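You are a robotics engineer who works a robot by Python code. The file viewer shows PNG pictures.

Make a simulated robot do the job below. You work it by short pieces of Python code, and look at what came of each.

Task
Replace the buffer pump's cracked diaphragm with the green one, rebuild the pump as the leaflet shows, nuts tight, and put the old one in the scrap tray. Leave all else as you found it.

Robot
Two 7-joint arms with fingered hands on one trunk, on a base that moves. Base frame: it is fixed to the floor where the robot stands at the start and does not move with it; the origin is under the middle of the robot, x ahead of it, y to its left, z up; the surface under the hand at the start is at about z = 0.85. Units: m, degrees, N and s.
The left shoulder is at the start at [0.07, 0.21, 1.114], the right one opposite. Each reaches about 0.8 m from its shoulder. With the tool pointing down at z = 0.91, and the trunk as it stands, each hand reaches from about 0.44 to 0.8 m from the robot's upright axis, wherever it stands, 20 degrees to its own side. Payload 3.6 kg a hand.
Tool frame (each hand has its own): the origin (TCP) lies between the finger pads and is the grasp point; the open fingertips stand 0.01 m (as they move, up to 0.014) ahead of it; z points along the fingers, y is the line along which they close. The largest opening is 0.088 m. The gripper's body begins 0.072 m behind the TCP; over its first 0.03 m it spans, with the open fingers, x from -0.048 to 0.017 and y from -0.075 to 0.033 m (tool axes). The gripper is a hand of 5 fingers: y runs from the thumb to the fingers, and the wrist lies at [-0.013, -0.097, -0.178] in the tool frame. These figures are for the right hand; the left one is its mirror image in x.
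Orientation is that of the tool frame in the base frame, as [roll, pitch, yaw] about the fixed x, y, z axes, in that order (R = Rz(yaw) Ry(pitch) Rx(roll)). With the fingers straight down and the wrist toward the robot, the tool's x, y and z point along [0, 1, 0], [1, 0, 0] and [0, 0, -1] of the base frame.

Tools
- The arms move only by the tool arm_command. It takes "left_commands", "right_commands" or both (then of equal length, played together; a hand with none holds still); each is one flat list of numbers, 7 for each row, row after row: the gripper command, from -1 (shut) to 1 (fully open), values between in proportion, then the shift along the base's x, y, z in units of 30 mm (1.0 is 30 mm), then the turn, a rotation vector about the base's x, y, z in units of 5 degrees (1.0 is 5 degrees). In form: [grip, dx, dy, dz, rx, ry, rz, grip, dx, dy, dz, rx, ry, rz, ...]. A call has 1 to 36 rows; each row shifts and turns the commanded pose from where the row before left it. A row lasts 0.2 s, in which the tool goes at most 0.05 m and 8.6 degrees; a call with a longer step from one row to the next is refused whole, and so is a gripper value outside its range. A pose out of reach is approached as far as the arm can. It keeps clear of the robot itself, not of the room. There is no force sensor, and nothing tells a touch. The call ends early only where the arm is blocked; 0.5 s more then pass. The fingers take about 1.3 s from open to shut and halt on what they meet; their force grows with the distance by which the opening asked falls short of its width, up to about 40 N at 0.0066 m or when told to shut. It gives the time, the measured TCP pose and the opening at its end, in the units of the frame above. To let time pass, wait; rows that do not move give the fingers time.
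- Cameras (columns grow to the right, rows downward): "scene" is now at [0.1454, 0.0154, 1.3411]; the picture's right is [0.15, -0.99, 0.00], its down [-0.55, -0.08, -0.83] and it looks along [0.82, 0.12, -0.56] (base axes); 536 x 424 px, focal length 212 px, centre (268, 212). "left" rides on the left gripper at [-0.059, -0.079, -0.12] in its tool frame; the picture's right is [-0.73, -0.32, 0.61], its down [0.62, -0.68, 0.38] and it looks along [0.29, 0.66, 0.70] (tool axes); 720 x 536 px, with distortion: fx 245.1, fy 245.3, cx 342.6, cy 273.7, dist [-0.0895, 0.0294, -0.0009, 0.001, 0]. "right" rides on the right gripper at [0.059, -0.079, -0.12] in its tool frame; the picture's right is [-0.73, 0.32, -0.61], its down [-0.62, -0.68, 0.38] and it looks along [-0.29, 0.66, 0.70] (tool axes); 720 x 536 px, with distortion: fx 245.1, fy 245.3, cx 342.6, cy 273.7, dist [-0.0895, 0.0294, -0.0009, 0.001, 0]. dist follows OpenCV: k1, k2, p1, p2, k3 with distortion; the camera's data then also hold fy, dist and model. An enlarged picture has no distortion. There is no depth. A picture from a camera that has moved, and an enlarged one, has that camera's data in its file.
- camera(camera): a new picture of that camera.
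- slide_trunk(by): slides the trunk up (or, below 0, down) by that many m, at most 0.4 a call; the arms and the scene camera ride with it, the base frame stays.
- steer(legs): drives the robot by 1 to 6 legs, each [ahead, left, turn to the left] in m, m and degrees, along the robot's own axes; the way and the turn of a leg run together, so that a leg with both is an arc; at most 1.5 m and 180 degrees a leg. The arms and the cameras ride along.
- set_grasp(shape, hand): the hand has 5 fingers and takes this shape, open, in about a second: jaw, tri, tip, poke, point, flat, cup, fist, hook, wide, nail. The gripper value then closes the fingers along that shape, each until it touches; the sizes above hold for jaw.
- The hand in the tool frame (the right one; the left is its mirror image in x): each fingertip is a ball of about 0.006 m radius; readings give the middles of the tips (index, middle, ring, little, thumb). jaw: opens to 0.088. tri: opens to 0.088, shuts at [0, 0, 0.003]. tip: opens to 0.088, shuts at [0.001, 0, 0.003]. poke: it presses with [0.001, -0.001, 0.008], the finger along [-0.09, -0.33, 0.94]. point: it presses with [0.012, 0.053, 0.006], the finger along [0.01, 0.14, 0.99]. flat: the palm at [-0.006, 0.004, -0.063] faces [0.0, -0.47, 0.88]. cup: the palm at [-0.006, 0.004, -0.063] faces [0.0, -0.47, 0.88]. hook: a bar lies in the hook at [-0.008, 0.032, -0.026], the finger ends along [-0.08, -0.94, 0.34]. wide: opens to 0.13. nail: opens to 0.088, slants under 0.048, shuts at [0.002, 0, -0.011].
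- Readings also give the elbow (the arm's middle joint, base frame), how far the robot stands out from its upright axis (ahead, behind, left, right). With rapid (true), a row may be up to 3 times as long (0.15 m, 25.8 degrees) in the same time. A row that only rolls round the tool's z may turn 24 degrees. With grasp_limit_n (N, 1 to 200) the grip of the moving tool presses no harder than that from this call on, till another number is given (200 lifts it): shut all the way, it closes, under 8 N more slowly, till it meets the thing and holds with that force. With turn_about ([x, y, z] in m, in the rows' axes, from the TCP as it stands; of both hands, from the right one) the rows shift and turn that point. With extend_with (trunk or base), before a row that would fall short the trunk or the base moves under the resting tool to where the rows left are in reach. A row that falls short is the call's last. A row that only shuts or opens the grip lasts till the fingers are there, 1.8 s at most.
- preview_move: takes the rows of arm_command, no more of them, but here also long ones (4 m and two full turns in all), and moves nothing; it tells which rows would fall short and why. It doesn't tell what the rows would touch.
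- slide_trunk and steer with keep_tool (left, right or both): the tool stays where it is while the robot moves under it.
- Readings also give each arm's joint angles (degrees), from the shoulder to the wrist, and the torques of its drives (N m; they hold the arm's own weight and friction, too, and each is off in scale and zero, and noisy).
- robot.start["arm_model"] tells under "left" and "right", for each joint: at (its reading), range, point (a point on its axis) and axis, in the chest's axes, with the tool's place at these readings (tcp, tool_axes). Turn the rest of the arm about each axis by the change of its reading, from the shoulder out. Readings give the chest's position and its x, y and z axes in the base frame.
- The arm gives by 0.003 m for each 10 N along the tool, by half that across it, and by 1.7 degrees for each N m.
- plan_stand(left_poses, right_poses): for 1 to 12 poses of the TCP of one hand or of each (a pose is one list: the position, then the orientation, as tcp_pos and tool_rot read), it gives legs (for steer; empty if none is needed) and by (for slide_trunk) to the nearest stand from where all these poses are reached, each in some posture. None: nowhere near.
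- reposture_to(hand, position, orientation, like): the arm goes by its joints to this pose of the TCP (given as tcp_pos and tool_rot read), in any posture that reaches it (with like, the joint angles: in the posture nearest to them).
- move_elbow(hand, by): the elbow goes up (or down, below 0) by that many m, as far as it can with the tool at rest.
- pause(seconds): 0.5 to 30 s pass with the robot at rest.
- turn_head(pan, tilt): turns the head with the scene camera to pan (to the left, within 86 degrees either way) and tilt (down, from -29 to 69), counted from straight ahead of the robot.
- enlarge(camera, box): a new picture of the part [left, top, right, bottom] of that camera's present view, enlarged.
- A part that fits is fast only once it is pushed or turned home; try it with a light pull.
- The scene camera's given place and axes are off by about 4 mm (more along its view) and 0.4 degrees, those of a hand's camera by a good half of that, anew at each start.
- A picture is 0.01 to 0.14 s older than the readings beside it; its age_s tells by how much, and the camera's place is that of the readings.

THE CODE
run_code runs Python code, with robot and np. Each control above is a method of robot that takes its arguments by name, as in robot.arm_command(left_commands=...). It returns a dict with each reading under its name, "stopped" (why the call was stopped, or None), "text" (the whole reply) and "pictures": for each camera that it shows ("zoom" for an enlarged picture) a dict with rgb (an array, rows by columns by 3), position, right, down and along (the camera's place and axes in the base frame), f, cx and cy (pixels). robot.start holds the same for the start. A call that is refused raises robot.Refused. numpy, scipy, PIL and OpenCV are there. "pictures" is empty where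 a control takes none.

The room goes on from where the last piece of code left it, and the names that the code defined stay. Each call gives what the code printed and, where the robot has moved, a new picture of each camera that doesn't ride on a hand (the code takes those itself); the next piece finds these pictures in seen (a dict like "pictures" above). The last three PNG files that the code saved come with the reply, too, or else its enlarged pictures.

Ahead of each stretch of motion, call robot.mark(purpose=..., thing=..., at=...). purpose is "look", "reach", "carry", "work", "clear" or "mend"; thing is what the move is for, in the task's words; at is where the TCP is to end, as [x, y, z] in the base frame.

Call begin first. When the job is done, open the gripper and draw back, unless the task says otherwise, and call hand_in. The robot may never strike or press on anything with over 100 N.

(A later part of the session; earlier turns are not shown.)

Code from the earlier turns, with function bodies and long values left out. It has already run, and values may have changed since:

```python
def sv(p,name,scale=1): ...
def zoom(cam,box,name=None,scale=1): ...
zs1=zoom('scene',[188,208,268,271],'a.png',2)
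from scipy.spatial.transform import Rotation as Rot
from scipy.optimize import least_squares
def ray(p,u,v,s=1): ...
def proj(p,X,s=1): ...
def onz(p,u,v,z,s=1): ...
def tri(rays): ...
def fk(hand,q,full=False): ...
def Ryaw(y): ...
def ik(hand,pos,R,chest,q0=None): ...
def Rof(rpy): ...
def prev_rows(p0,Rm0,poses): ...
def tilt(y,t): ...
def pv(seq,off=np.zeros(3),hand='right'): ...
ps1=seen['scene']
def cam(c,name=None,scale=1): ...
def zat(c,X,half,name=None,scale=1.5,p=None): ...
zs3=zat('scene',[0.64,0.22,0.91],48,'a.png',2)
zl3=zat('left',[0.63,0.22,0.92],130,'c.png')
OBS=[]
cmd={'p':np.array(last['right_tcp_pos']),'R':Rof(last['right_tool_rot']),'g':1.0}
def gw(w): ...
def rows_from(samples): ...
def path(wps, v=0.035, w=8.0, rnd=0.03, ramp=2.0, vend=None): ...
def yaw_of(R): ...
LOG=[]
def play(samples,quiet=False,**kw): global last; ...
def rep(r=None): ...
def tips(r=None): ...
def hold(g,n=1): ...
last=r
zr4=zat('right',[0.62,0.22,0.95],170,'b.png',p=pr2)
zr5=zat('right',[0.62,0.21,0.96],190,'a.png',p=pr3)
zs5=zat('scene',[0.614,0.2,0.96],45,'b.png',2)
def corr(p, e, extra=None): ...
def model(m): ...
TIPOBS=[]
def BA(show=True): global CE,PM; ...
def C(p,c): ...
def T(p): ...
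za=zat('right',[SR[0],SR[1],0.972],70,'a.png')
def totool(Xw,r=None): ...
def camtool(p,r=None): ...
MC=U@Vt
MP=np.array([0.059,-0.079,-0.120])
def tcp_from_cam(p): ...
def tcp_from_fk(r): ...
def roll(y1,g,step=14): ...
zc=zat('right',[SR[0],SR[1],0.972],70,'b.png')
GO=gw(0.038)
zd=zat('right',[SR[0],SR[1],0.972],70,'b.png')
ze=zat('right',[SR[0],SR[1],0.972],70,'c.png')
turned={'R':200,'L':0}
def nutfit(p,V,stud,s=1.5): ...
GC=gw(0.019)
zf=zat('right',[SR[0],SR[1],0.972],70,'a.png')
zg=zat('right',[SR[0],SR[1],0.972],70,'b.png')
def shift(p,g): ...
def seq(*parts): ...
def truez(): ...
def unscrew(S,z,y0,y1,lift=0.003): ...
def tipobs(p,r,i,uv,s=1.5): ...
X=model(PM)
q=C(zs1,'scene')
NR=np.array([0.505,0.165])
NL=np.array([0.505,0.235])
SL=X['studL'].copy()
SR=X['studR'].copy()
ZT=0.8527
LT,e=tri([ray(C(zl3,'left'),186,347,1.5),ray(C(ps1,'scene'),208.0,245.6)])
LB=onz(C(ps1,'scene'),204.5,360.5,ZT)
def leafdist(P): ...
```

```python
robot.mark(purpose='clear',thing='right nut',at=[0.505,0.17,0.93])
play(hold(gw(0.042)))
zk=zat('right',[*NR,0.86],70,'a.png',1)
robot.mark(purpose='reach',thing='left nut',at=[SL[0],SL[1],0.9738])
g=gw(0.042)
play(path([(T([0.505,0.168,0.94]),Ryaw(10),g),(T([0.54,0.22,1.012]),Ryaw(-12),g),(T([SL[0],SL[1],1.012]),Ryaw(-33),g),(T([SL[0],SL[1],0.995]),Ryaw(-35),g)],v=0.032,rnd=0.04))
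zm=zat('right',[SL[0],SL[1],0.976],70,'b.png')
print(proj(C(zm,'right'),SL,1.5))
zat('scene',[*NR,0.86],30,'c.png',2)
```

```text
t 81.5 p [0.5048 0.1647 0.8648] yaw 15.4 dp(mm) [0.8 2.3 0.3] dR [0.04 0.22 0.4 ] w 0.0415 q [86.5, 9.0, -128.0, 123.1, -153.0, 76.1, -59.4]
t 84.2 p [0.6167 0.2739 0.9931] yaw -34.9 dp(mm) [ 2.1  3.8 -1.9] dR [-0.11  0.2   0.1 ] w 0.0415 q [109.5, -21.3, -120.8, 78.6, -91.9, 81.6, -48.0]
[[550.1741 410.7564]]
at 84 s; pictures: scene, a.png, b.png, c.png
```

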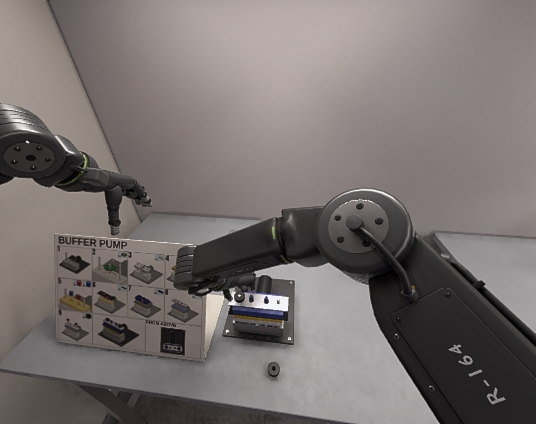

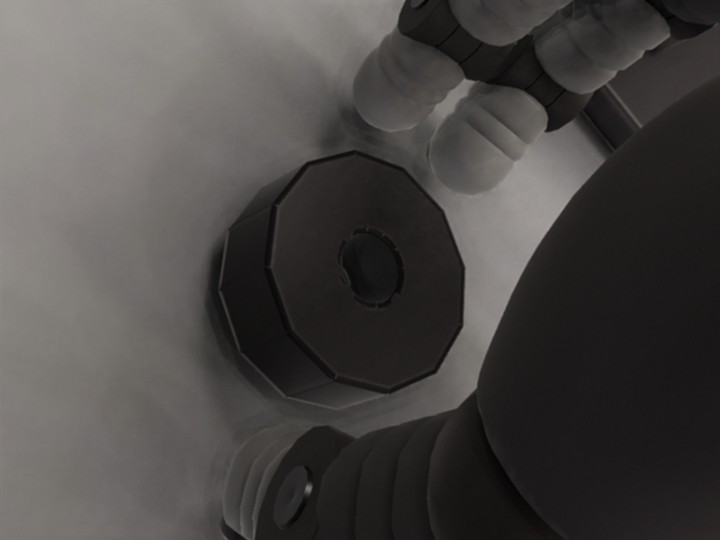

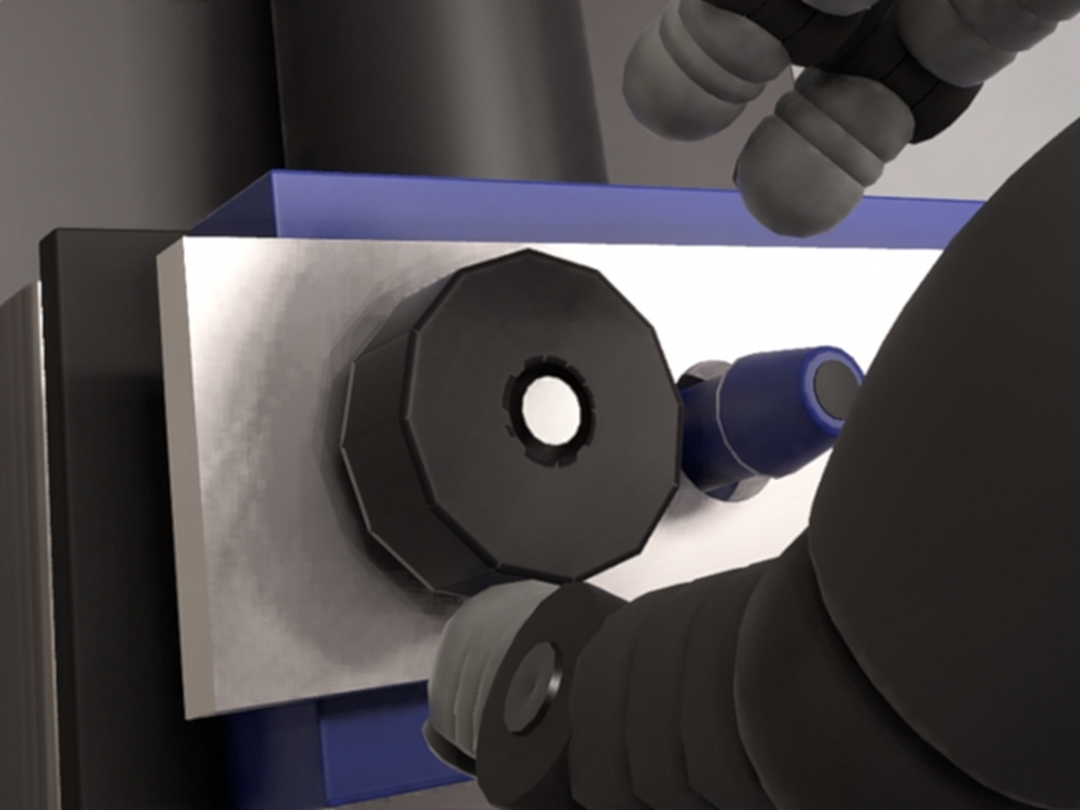

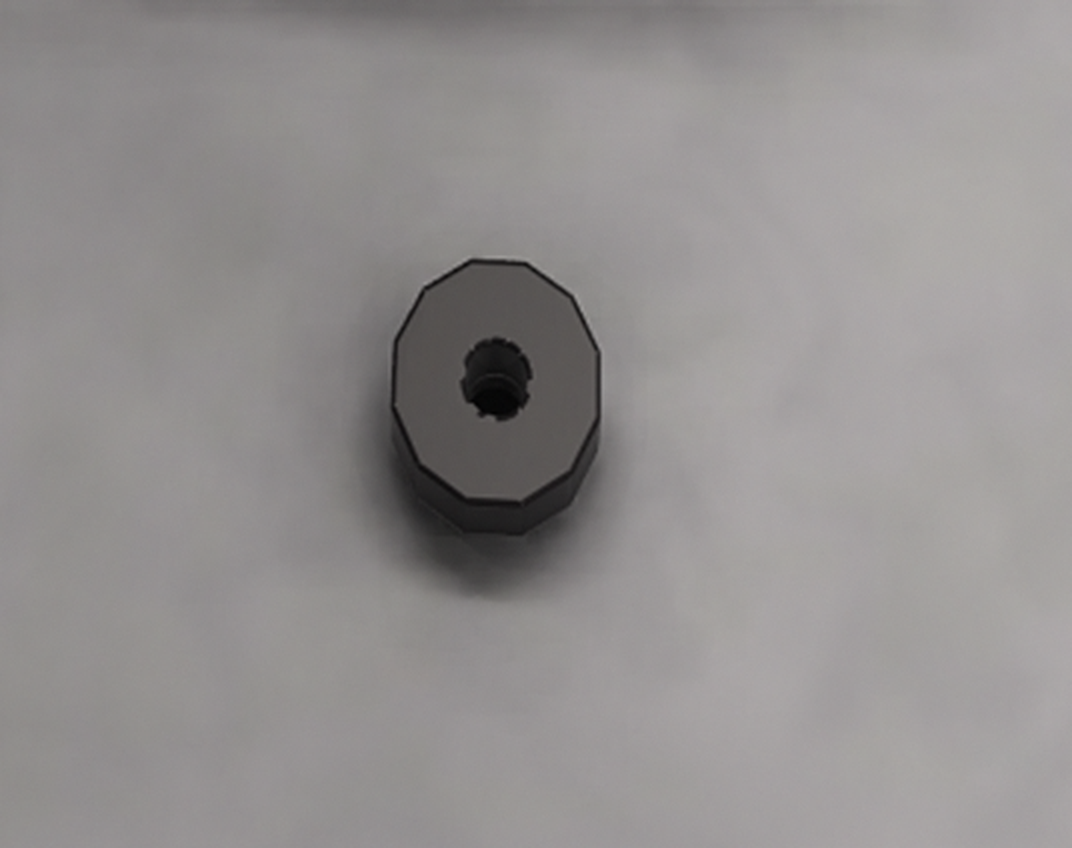

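```python
def truep():
    p=cam('right');return (tcp_from_cam(p)[0]+np.array(last['right_tcp_pos'])+tcp_from_fk(last)[0]-[-0.0012,0,0.0006])/3
print((truep()-cmd['p'])*1000)
OBS.append(('right',zm,1.5,dict(studL=(552,411),stBL=(184,236),stFL=(217,715),blBL=(273,170),blFL=(328,806))))
bias=np.array([0.0012,0.0032,-0.0004])
play(path([(T([SL[0],SL[1],0.9738]),Ryaw(-34),GO)],v=0.008,ramp=1))
print((truep()-cmd['p'])*1000)
zn=zat('right',[SL[0],SL[1],0.974],70,'a.png')
robot.mark(purpose='work',thing='left nut',at=[SL[0],SL[1],0.9738])
play(seq(lambda:hold(GC),lambda:roll(60,GC,14)));turned['L']+=94
print(last['right_fingertips'],(truep()-cmd['p'])*1000)
zo=zat('right',[SL[0],SL[1],0.974],70,'b.png')
zat('scene',[SL[0],SL[1]-0.01,0.974],30,'c.png',2)
```

```text
[ 1.0688  2.9682 -1.2074]
t 85.5 p [0.6162 0.2742 0.9734] yaw -34.0 dp(mm) [ 1.8  4.7 -0.8] dR [-0.11  0.19 -0.  ] w 0.0378 q [106.3, -21.6, -122.0, 78.2, -94.8, 80.9, -47.3]
[ 0.6443  3.2397 -1.2403]
t 88.8 p [0.6166 0.2743 0.9736] yaw 60.2 dp(mm) [ 2.2  4.8 -0.6] dR [ 0.02 -0.36  0.2 ] w 0.0206 q [94.9, 8.0, -111.4, 95.6, -113.0, 37.5, -138.1]
[[0.008, 0.016, 0.0038], [-0.0074, 0.0157, 0.0032], [-0.021, -0.0037, -0.055], [-0.0308, -0.0049, -0.058], [0.0001, -0.018, 0.0019]] [ 0.6327  2.7672 -1.3654]
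at 89 s; pictures: scene, a.png, b.png, c.png
```

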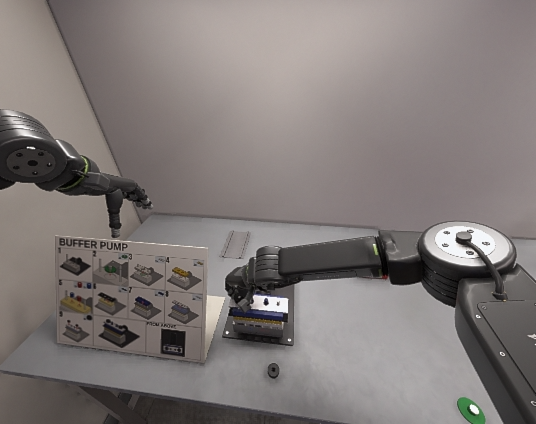

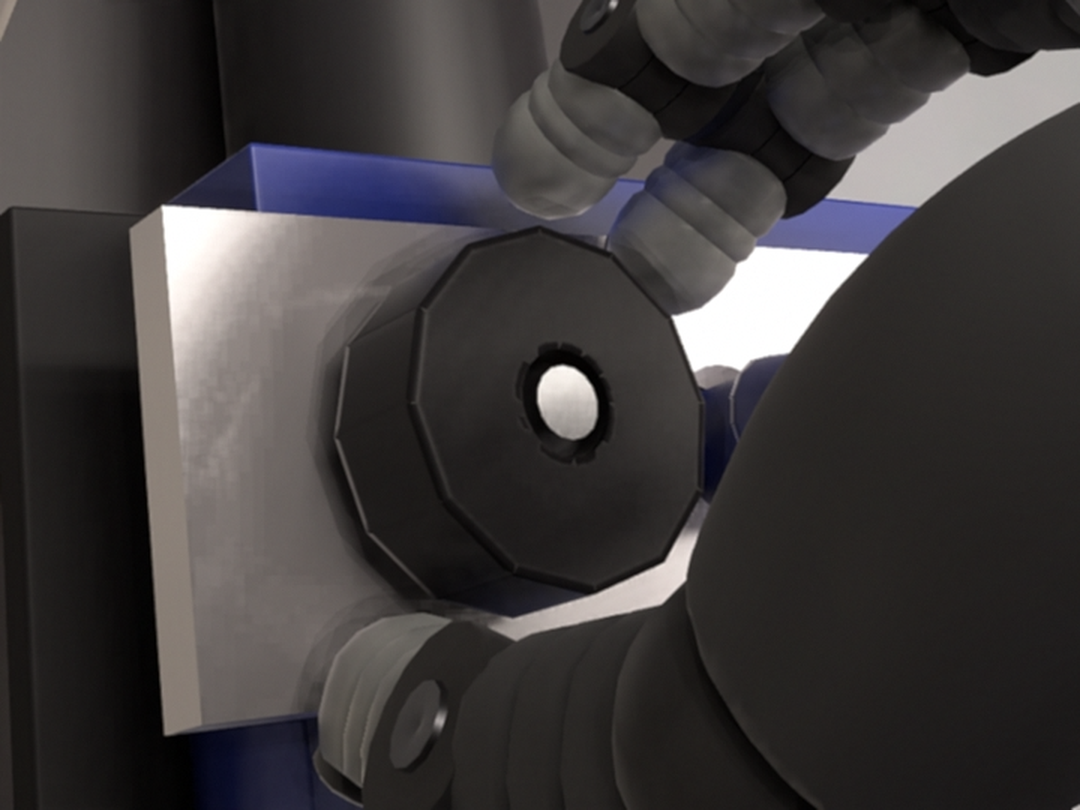

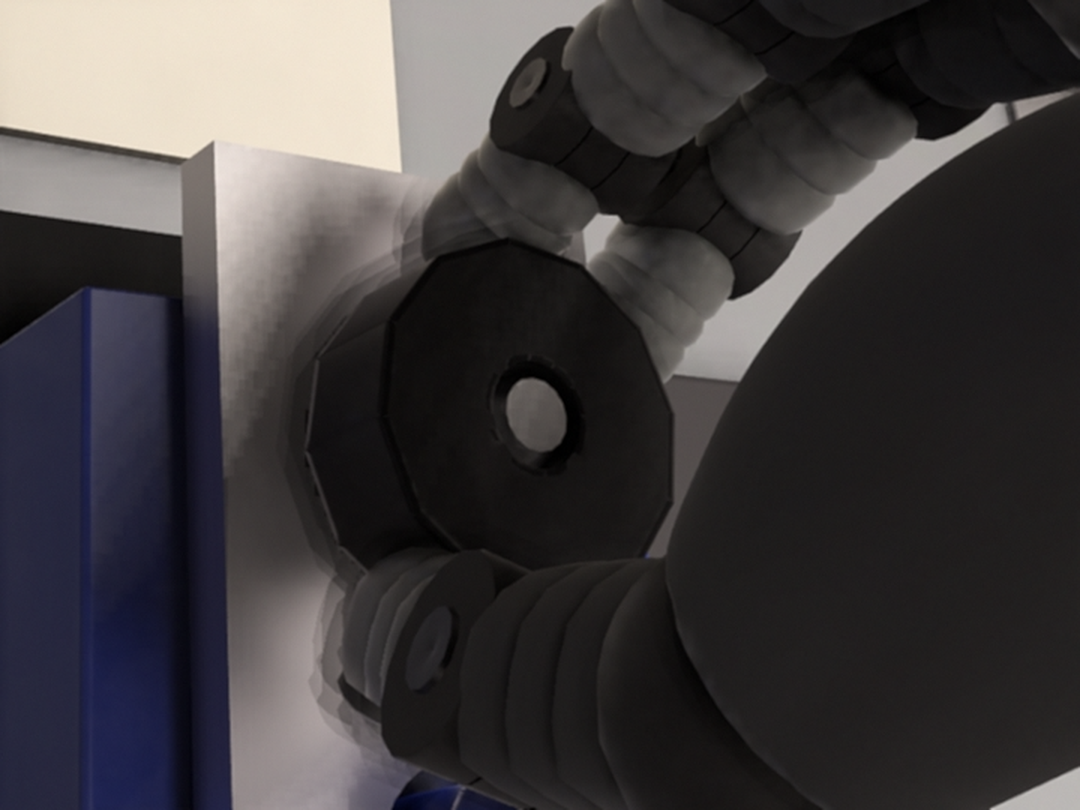

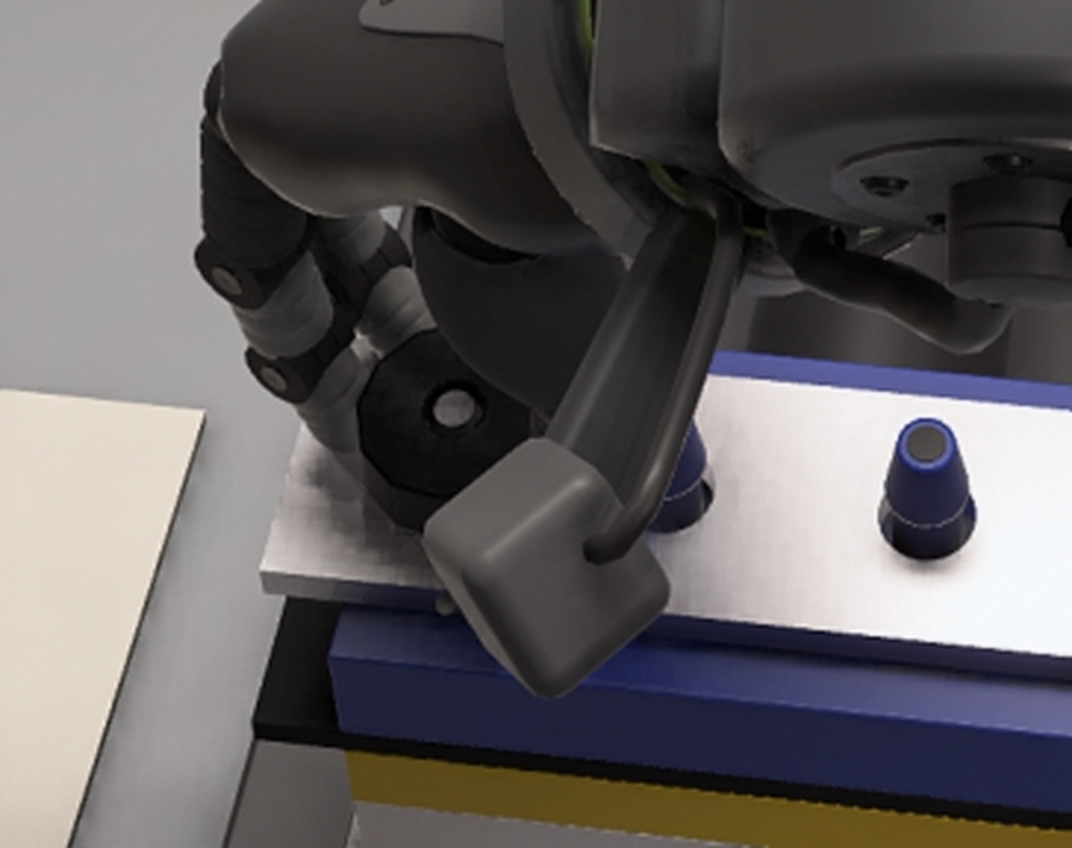

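```python
bias=np.array([0.0010,0.0031,-0.0011])
def stroke(S,z,y0,y1,gc=None,step=18):
    c=T([S[0],S[1],z]);gc=GC if gc is None else gc
    play(seq(lambda:shift(c,GO),lambda:roll(y0,GO,22),lambda:hold(gc),lambda:roll(y1,gc,step)))
for i in range(5):
    stroke(SL,0.9738+0.00125*turned['L']/360,-34,60);turned['L']+=94
zat('right',[SL[0],SL[1],0.976],50,'a.png',1);print(turned)
```

```text
t 93.4 p [0.6157 0.2718 0.9757] yaw 60.4 dp(mm) [1.1 2.2 0.5] dR [ 0.04 -0.14  0.4 ] w 0.0226 q [98.9, 6.9, -114.5, 95.9, -109.8, 34.4, -137.3]
t 98.9 p [0.616  0.2721 0.9762] yaw 60.3 dp(mm) [1.4 2.5 0.6] dR [ 0.17 -0.1   0.3 ] w 0.0232 q [98.1, 7.2, -113.5, 95.6, -109.9, 35.3, -138.0]
t 104.7 p [0.6165 0.2718 0.9762] yaw 60.2 dp(mm) [1.9 2.2 0.3] dR [-0.04  0.14  0.2 ] w 0.0236 q [98.9, 7.1, -113.6, 95.6, -108.3, 35.2, -138.6]
t 110.4 p [0.6159 0.2728 0.976 ] yaw 60.3 dp(mm) [ 1.3  3.2 -0.2] dR [ 0.04 -0.14  0.3 ] w 0.0238 q [98.4, 7.3, -113.7, 95.9, -109.8, 35.2, -137.9]
t 116.0 p [0.6147 0.2717 0.9767] yaw 60.3 dp(mm) [0.1 2.1 0.2] dR [ 0.17 -0.1   0.3 ] w 0.0226 q [98.6, 7.6, -113.1, 96.0, -109.2, 35.6, -138.3]
{'R': 1200, 'L': 564}
at 116 s; pictures: scene, a.png
```

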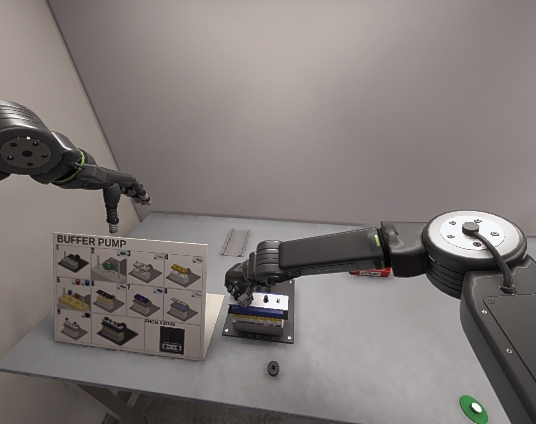

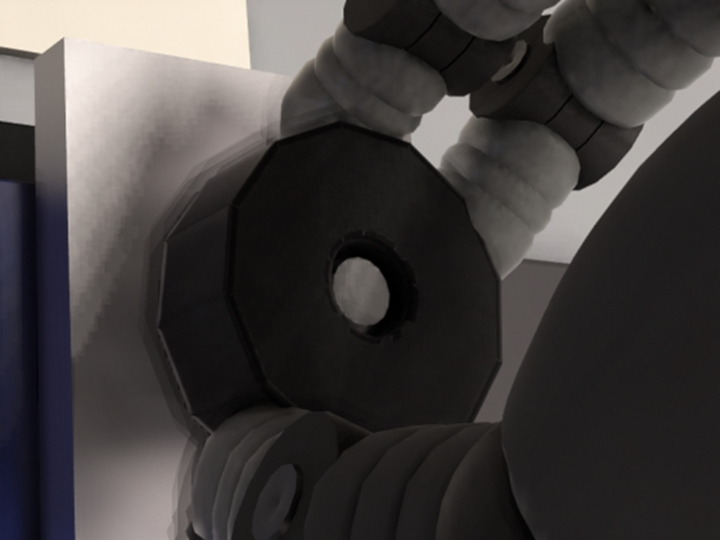

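```python
print(last['chest position'],last['left_tcp_pos'],last['trunk travel left (down, up)'])
for i in range(5):
    stroke(SL,0.9738+0.00125*turned['L']/360,-34,60);turned['L']+=94
for i in range(3):
    lag=unscrew(SL,0.9738+0.00125*turned['L']/360,-34,60);turned['L']+=94
    zat('right',[SL[0],SL[1],0.978],50,'abc'[i]+'.png',1)
    if lag<1.3: break
print(turned,last['chest position'],last['left_tcp_pos'])
```

```text
[0.1533, 0.141, 1.2284] [0.6063, 0.4786, 1.2194] [-0.765, 0.175]
t 121.6 p [0.615  0.2733 0.9744] yaw 60.2 dp(mm) [ 0.4  3.7 -2.5] dR [-0.14 -0.04  0.2 ] w 0.0209 q [99.2, 7.1, -113.1, 95.8, -108.3, 35.9, -138.4]
t 126.9 p [0.6154 0.2728 0.9746] yaw 60.3 dp(mm) [ 0.8  3.2 -2.6] dR [-0.09  0.05  0.3 ] w 0.0206 q [98.7, 7.3, -113.1, 95.8, -108.5, 35.8, -138.8]
t 132.5 p [0.6168 0.2722 0.9765] yaw 60.6 dp(mm) [ 2.2  2.6 -1. ] dR [-0.14 -0.04  0.6 ] w 0.022 q [98.0, 7.3, -113.1, 95.6, -109.4, 35.7, -138.9]
t 138.1 p [0.6151 0.2732 0.9773] yaw 60.1 dp(mm) [ 0.5  3.6 -0.5] dR [-0.24 -0.21  0.1 ] w 0.0229 q [99.1, 7.5, -112.7, 96.2, -108.5, 36.4, -138.6]
t 143.7 p [0.6152 0.2733 0.9777] yaw 60.1 dp(mm) [ 0.6  3.7 -0.5] dR [-0.19 -0.12  0.1 ] w 0.0214 q [98.5, 7.5, -112.4, 96.0, -108.9, 36.7, -138.8]
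t 149.2 p [0.6145 0.274  0.9808] yaw 60.2 dp(mm) [-0.1  4.4 -0.7] dR [-0.14 -0.04  0.2 ] w 0.0229 q [99.5, 7.8, -111.6, 96.3, -107.0, 37.2, -139.7]
   held back by -0.2 mm
{'R': 1200, 'L': 1128} [0.1521, 0.1412, 1.2201] [0.6062, 0.4789, 1.2194]
at 149 s; pictures: scene, a.png
```

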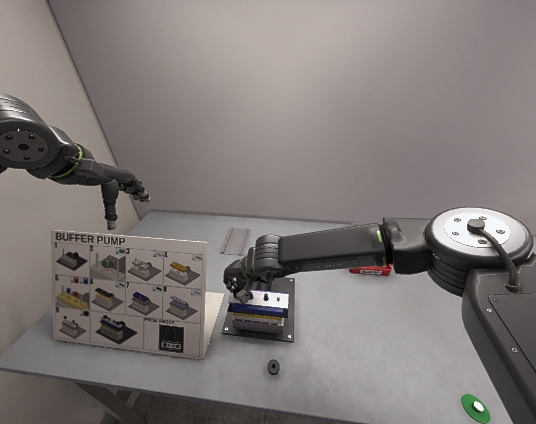

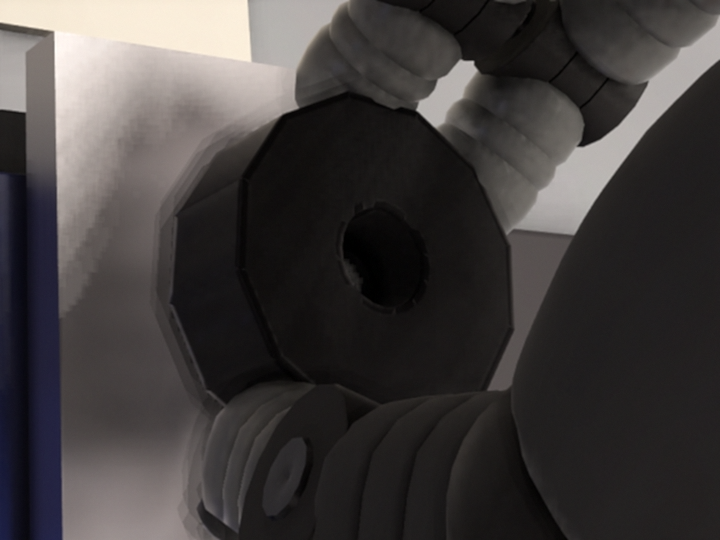

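```python
print(pv([((SL[0],SL[1],1.003),Ryaw(60)),((0.545,0.25,1.003),Ryaw(42)),((*NL,0.92),Ryaw(25)),((*NL,0.865),Ryaw(22))]))
robot.mark(purpose='carry',thing='left nut',at=[*NL,0.865])
s=seq(lambda:path([(T([SL[0],SL[1],0.998]),Ryaw(60),GC)],v=0.008,ramp=0.5))
play(s,quiet=True)
bias=np.array([0.0010,0.0026,0.0])
play(path([(T([SL[0]-0.005,SL[1],1.008]),Ryaw(59),GC),(T([0.545,0.25,1.005]),Ryaw(42),GC),(T([*NL,0.92]),Ryaw(25),GC),(T([*NL,0.876]),Ryaw(22),GC)],v=0.03,rnd=0.04)+[(T([*NL,0.870]),Ryaw(22),GC),(T([*NL,0.8665]),Ryaw(22),GC),(T([*NL,0.8645]),Ryaw(22),GC)])
print(truep(),last['right_joint torques'])
zj2=zat('right',[*NL,0.86],70,'a.png')
```

```text
every row is in reach
t 153.2 p [0.5048 0.236  0.8637] yaw 22.6 dp(mm) [ 0.8  3.6 -0.8] dR [0.07 0.35 0.6 ] w 0.0222 q [82.4, 1.6, -120.9, 113.9, -149.6, 73.9, -70.0]
[0.5045 0.2354 0.8634] [11.18, -0.48, 4.45, 1.0, -0.5, 0.16, -0.06]
at 153 s; pictures: scene, a.png
```

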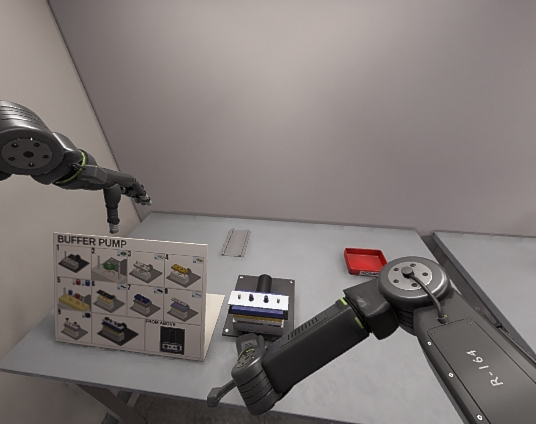

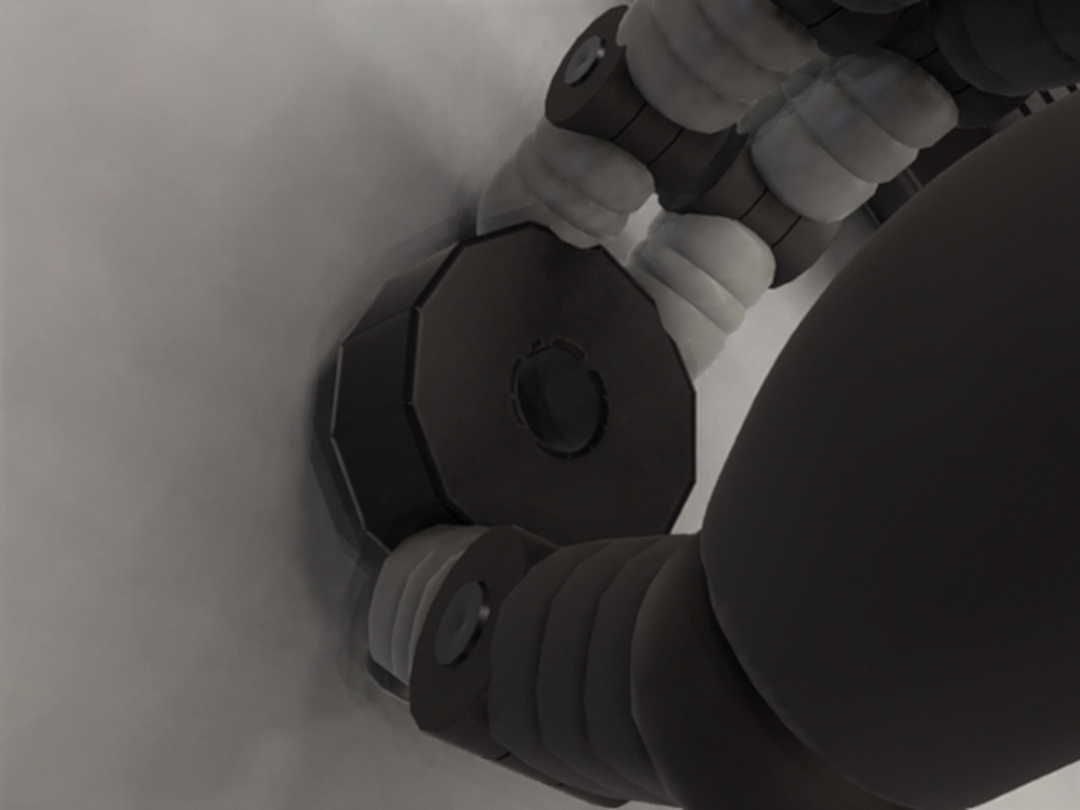

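```python
q=C(zs5,'scene');t0=np.array([0.6125,0.1693,1.005]);R_=Ryaw(-44.8)
def tool_hit(q,u,v,xs,s=2):
    o,d=ray(q,u,v,s);o=(o-t0)@R_;d=d@R_;return [o+d*(x-o[0])/d[0] for x in xs]
for n,uv,xs in (('ring/little disc1',(765,343),(-0.028,-0.038)),('disc2',(853,327),(-0.040,-0.046)),('thumb IP',(558,390),(-0.007,))): print(n,tool_hit(q,*uv,xs))
print(proj(q,t0+np.array(LOG[1]['right_fingertips'])@R_.T,2))
print(pv([((0.505,0.235,0.94),Ryaw(15)),((0.55,0.228,1.01),Ryaw(5)),((0.6168,0.228,1.01),Ryaw(1.3)),((0.6168,0.228,0.948),Ryaw(1.3)),((0.6168,0.228,1.0),Ryaw(1.3)),((0.72,0.03,1.0),Ryaw(1.3)),((0.72,0.03,0.865),Ryaw(1.3)),((0.6168,0.228,0.927),Ryaw(1.3)),((0.615,0.03,0.865),Ryaw(1.3)),((0.6168,0.228,0.912),Ryaw(1.3)),((0.51,0.03,0.865),Ryaw(1.3))]))
```

```text
ring/little disc1 [array([-0.028 ,  0.0025, -0.0236]), array([-0.038 , -0.0078, -0.0444])]
disc2 [array([-0.04  ,  0.0141, -0.0324]), array([-0.046 ,  0.0072, -0.0453])]
thumb IP [array([-0.007 , -0.0329, -0.0152])]
[[738.9476 237.1632]
 [781.5493 283.9863]
 [712.5908 267.6962]
 [742.5794 286.0586]
 [551.6575 407.207 ]]
every row is in reach
at 153 s; pictures: scene
```

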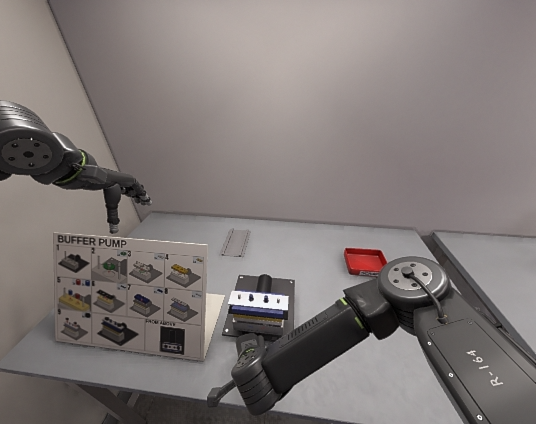

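```python
PC=np.array([PM['x'],PM['y']]);PY=np.degrees(PM['yaw']);EX=np.array([np.cos(PM['yaw']),np.sin(PM['yaw']),0]);EY=np.array([-np.sin(PM['yaw']),np.cos(PM['yaw']),0])
def PP(dx,dy,z): return np.array([PC[0],PC[1],z])+dx*EX+dy*EY
# motor: distance of silhouette rays from an axis along the pump's x
def mot(x):
    o=PP(0,0,x[0]);out=[]
    for p,c,s,pts in ((zs3,'scene',2,[(487,240),(645,250)]),(zl3,'left',1.5,[(500,287),(400,400)]),(zr4,'right',1.5,[(545,225),(660,262)]),(zr5,'right',1.5,[(311,220),(478,220)])):
        for uv in pts:
            a,d=ray(C(p,c),*uv,s);n=np.cross(d,EX);n/=np.linalg.norm(n);out.append((abs((a-o)@n)-x[1])*1000)
    return out
r=least_squares(mot,[0.88,0.022]);print('motor axis z, radius',r.x,r.fun)
robot.mark(purpose='clear',thing='left nut',at=[0.51,0.233,0.96])
g=gw(0.042)
play(hold(g));zk2=zat('right',[*NL,0.86],70,'a.png',1)
play(path([(T([0.505,0.235,0.93]),Ryaw(16),g),(T([0.53,0.232,1.0]),Ryaw(8),gw(0.07))],v=0.032))
robot.mark(purpose='reach',thing='blue head',at=list(PP(0,0.008,0.948)))
last=robot.set_grasp(shape='jaw',hand='right');cmd['g']=1.0
g=gw(0.074)
play(path([(T([0.58,0.23,1.005]),Ryaw(3),g),(T(PP(0,0.008,1.0)),Ryaw(PY),g)],v=0.025))
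print(last['right_fingertips'],(truep()-cmd['p'])*1000)
zp=zat('right',PP(0,0.01,0.96),150,'b.png')
zq=zat('scene',PP(0,0,0.95),40,'c.png',2)
```

```text
motor axis z, radius [0.8813 0.0238] [-1.6121  0.1191  1.4869  1.0402 -0.0997 -0.8106 -0.3154  0.1916]
t 154.8 p [0.505  0.2359 0.8634] yaw 22.6 dp(mm) [ 1.   3.5 -1.1] dR [0.07 0.35 0.6 ] w 0.0419 q [82.4, 1.6, -121.0, 113.8, -149.6, 73.9, -70.1]
t 156.7 p [0.5297 0.2305 0.9993] yaw 8.4 dp(mm) [ 0.7  1.1 -0.7] dR [0.1  0.01 0.4 ] w 0.0685 q [110.3, -1.4, -114.4, 119.4, -119.9, 74.3, -59.1]
t 159.5 p [0.6161 0.2277 1.0006] yaw 1.9 dp(mm) [0.5 1.4 0.6] dR [-0.3  -0.01  0.57] w 0.0757 q [109.9, -0.6, -117.7, 103.7, -115.4, 67.9, -68.4]
[[0.0051, 0.043, 0.004], [-0.0091, 0.0435, 0.0028], [-0.0234, 0.0442, -0.0002], [-0.0361, 0.0441, -0.015], [-0.0001, -0.0434, 0.0028]] [0.5572 1.6073 0.5371]
at 159 s; pictures: scene, a.png, b.png, c.png
```

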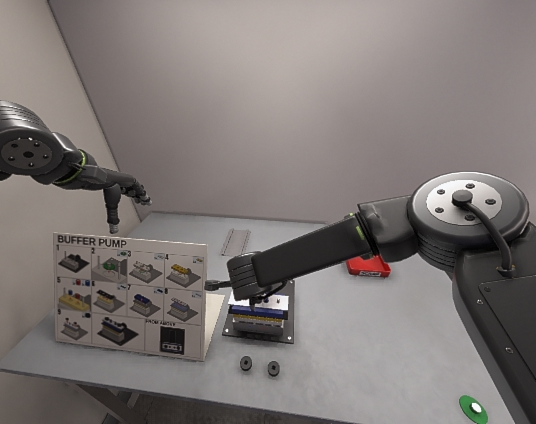

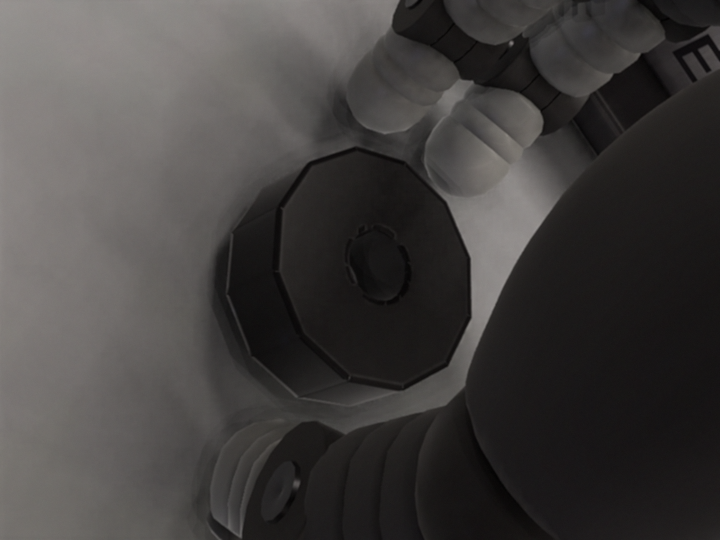

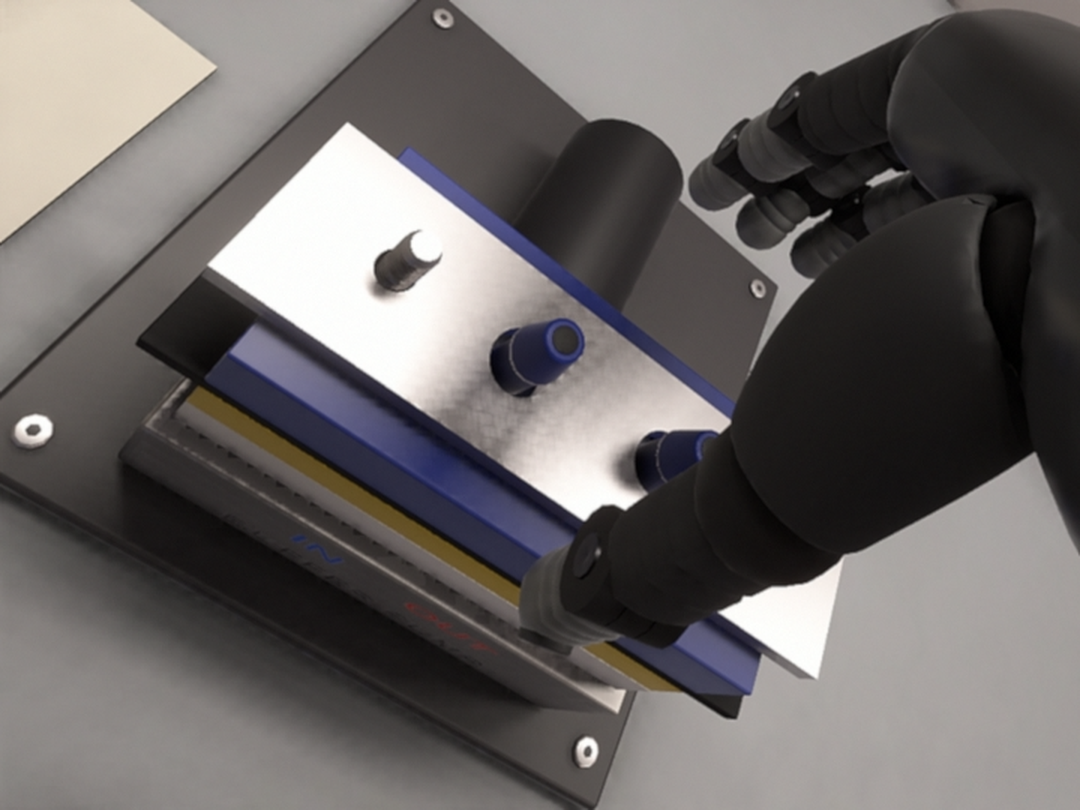

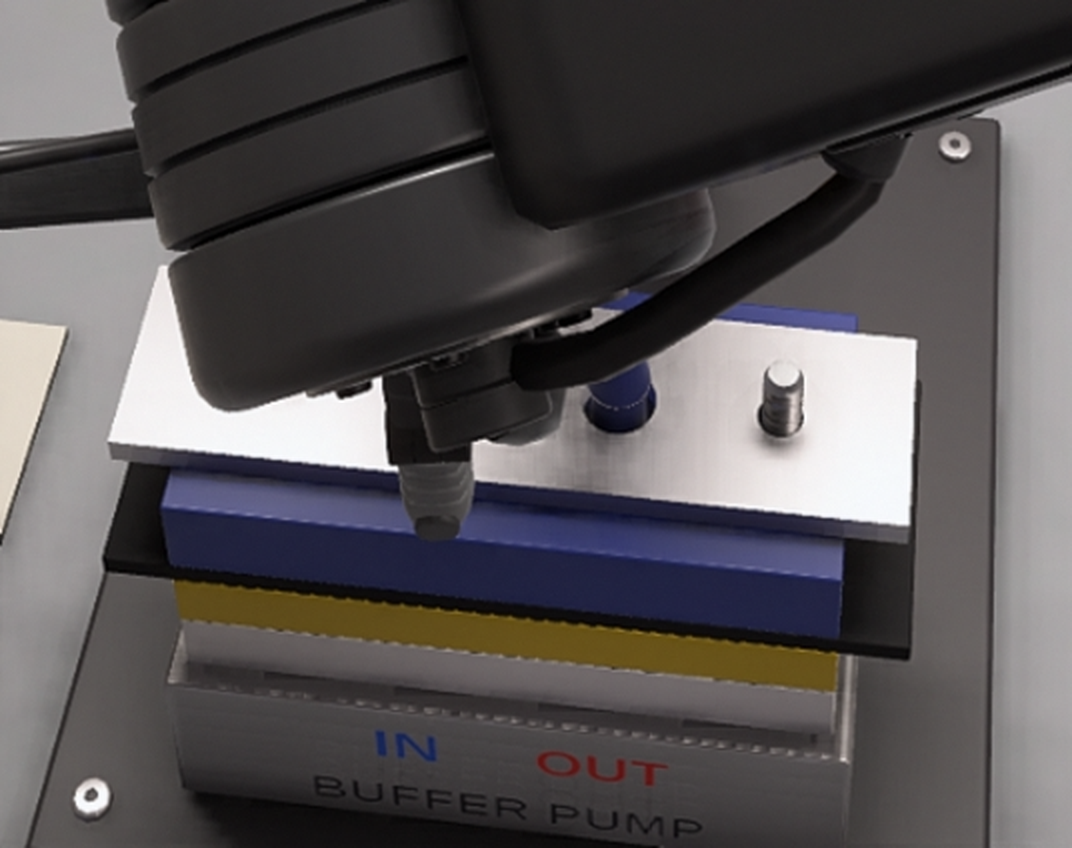

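```python
OBS.append(('right',zp,1.5,dict(studL=(426,246),barbL=(566,340),stBL=(347,122),stFL=(208,266),stFR=(817,679),blBL=(408,147),blFL=(228,355),blFR=(752,693),gFL=(136,342),scFL=(33,430),scBL=(443,18),scBR=(758,288),scFR=(586,752))))
def pnp(p,obs,s=1.5,X3=None,sp=0.0007,sr=0.002):
    X3=X3 or X;ks=list(obs);Y=np.array([X3[k] for k in ks]);uv=np.array([obs[k] for k in ks],float)
    def f(e): return np.r_[(proj(corr(p,CE['right'],e),Y,s)-uv).ravel()/1.5,e[:3]/sp,e[3:]/sr]
    r=least_squares(f,np.zeros(6),x_scale=1e-3,loss='soft_l1',f_scale=2);e=r.x
    t,R=tcp_from_cam(corr(p,np.zeros(6),e))
    print('pnp rms px %.1f'%(1.5*np.sqrt((r.fun[:-6]**2).mean())),'corr',e*1000,'tcp',t,'-cmd',(t-cmd['p'])*1000,'rot',np.degrees(Rot.from_matrix(R@cmd['R'].T).as_rotvec()))
    return corr(p,CE['right'],e),t,R
q,t,R=pnp(zp,OBS[-1][3])
print(np.round(proj(q,np.array([X[k] for k in OBS[-1][3]]),1.5)-np.array(list(OBS[-1][3].values())),1).tolist())
print(last['robot x, y, heading'],last['chest axes'])
```

```text
pnp rms px 1.2 corr [-0.9717 -0.0123 -0.4093 -0.4225  0.0966 -0.7528] tcp [0.6161 0.2282 0.9997] -cmd [ 0.4471  1.9276 -0.3171] rot [-0.3568 -0.0965  0.418 ]
[[-1.4, -0.9], [0.3, 0.4], [-0.3, 2.1], [-0.4, 0.4], [-1.0, 0.9], [-0.2, 0.8], [0.1, -1.2], [-0.5, 1.4], [2.9, -2.3], [-0.9, 1.1], [-0.4, -1.1], [1.0, -0.8], [1.8, -0.6]]
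[0.1523, 0.1399, -0.5] [[1.0, -0.0061, -0.0023], [0.0061, 1.0, -0.0017], [0.0023, 0.0017, 1.0]]
at 159 s; pictures: none, as the robot has not moved
```

```python
bias=np.array([0.0005,0.0019,-0.0002]);RB=Rot.from_rotvec(np.radians([-0.28,0.0,0.38])).as_matrix()
def RT(R): return RB.T@R
RP=RT(Ryaw(PY))
play(path([(T(PP(0,0.008,0.9485)),RP,gw(0.070))],v=0.018,ramp=1.5))
print(last['right_fingertips'])
z1=zat('right',PP(0,0.02,0.95),150,'a.png')
play(hold(gw(0.049)),grasp_limit_n=18)
print(last['right_fingertips'],last['right_joint torques'])
z2=zat('right',PP(0,0.02,0.95),150,'b.png')
z3=zat('left',PP(0,0.0,0.95),90,'c.png')
```

```text
t 160.9 p [0.6168 0.2304 0.9476] yaw 1.4 dp(mm) [ 0.7  3.4 -1.1] dR [-0.18  0.1   0.45] w 0.0692 q [101.6, -1.5, -119.8, 101.2, -123.2, 68.5, -65.6]
[[0.0048, 0.0411, 0.0032], [-0.0095, 0.041, 0.0029], [-0.0233, 0.0422, -0.0001], [-0.0357, 0.0423, -0.0132], [-0.0001, -0.041, 0.0022]]
t 162.6 p [0.6167 0.2306 0.9478] yaw 1.6 dp(mm) [ 0.6  3.6 -0.9] dR [-0.18  0.    0.65] w 0.0466 q [101.7, -1.4, -119.8, 101.2, -123.2, 68.5, -65.6]
[[0.0048, 0.0301, 0.003], [-0.0089, 0.03, 0.0022], [-0.0229, 0.0311, -0.0003], [-0.0353, 0.0327, -0.0095], [0.0006, -0.0297, 0.0031]] [12.83, 0.67, 4.44, -1.13, -0.34, 0.24, -0.03]
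at 163 s; pictures: scene, a.png, b.png, c.png
```

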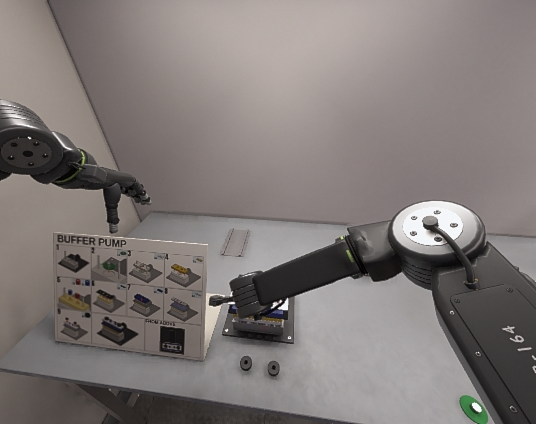

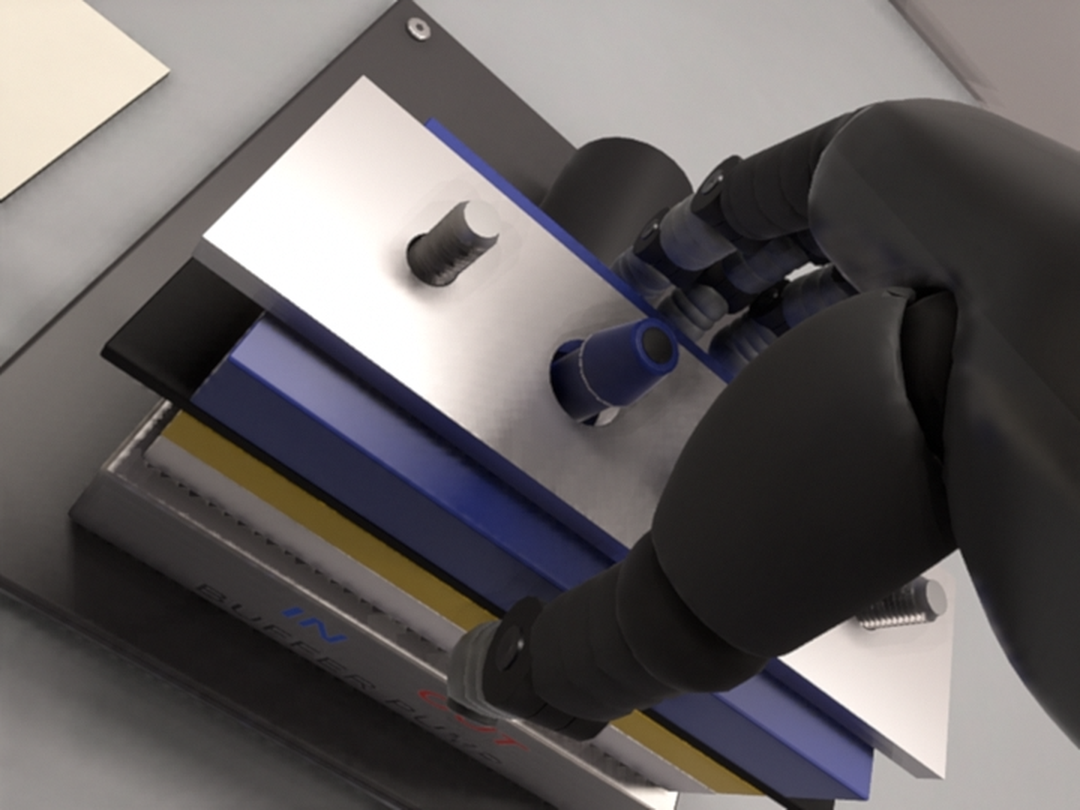

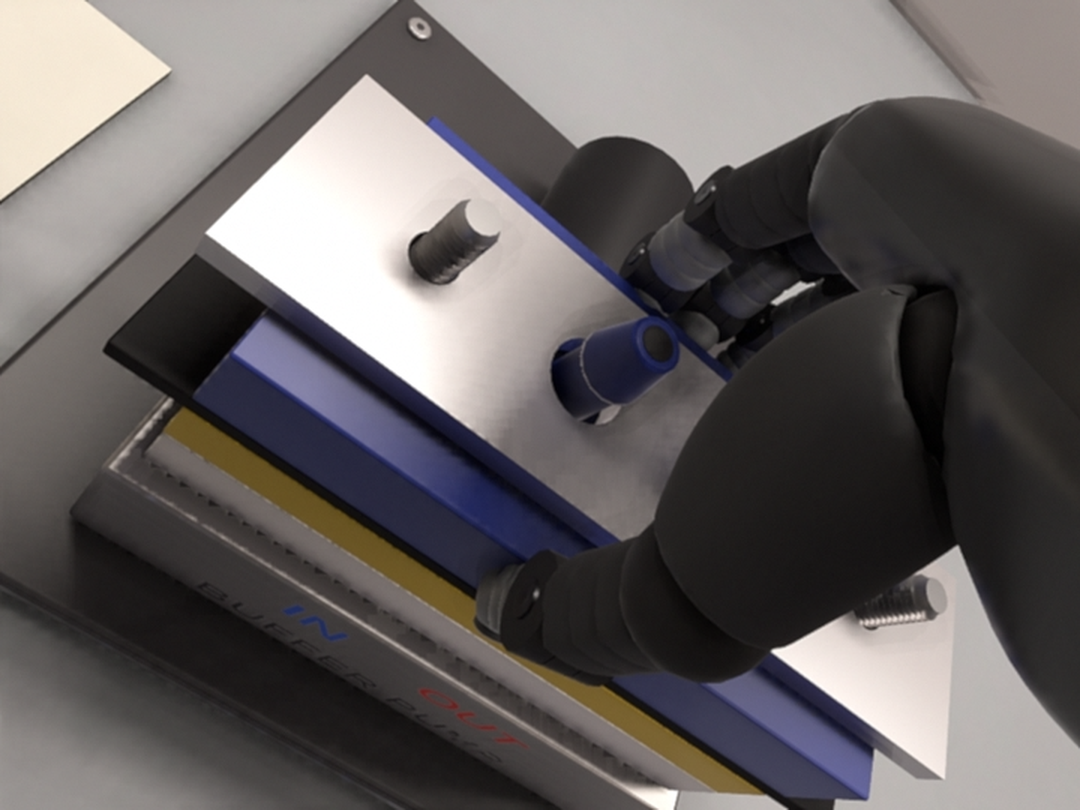

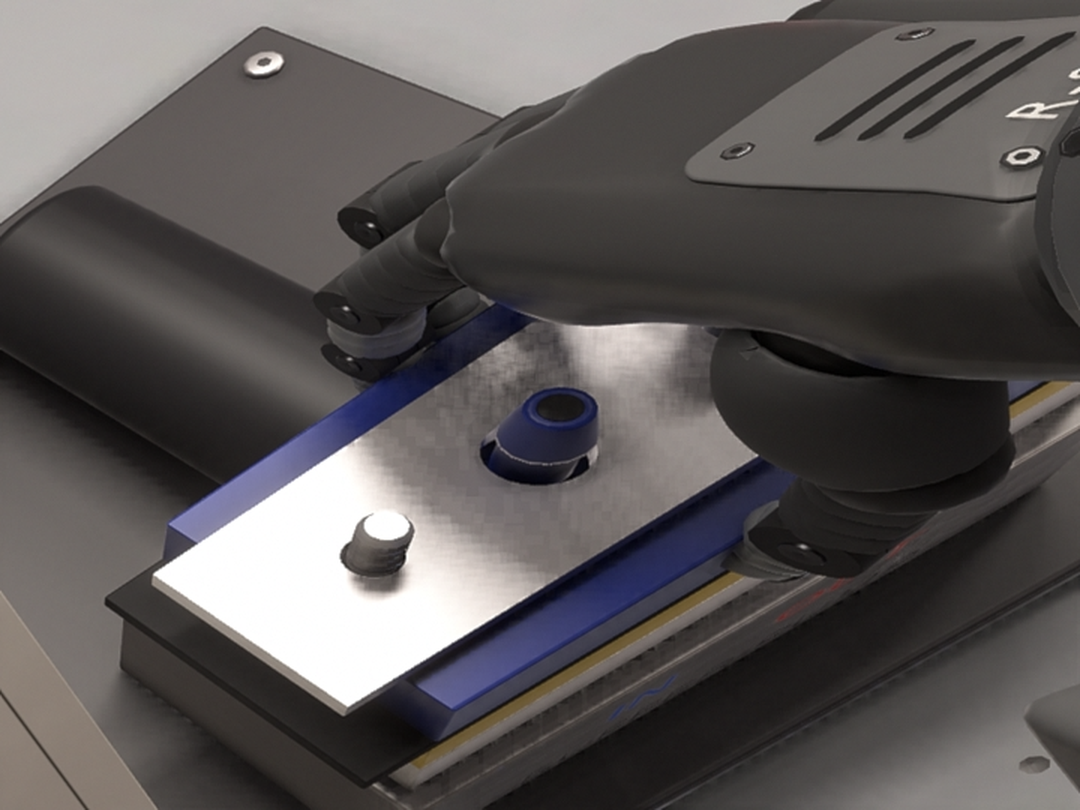

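```python
GP=gw(0.049)
robot.mark(purpose='carry',thing='blue head and steel plate',at=[0.72,0.03,0.866])
play(path([(T(PP(0,0.008,0.9635)),RP,GP)],v=0.006,ramp=1))
print(last['right_fingertips'],last['right_joint torques'],(truep()-cmd['p'])*1000)
z4=zat('right',PP(0,0.02,0.965),150,'a.png')
z5=zat('scene',PP(0,0,0.95),40,'b.png',2)
```

```text
t 164.0 p [0.6166 0.2293 0.9618] yaw 1.4 dp(mm) [ 0.5  2.3 -1.9] dR [-0.08  0.1   0.45] w 0.0488 q [103.2, -0.9, -118.5, 102.0, -121.5, 69.1, -66.5]
[[0.0054, 0.029, 0.0038], [-0.0086, 0.0306, 0.0039], [-0.0234, 0.0298, -0.0005], [-0.0353, 0.0327, -0.0095], [-0.0002, -0.0312, 0.0026]] [14.29, 0.83, 6.05, -1.64, -0.77, 0.02, -0.04] [ 0.5908  1.747  -1.97  ]
at 164 s; pictures: scene, a.png, b.png
```

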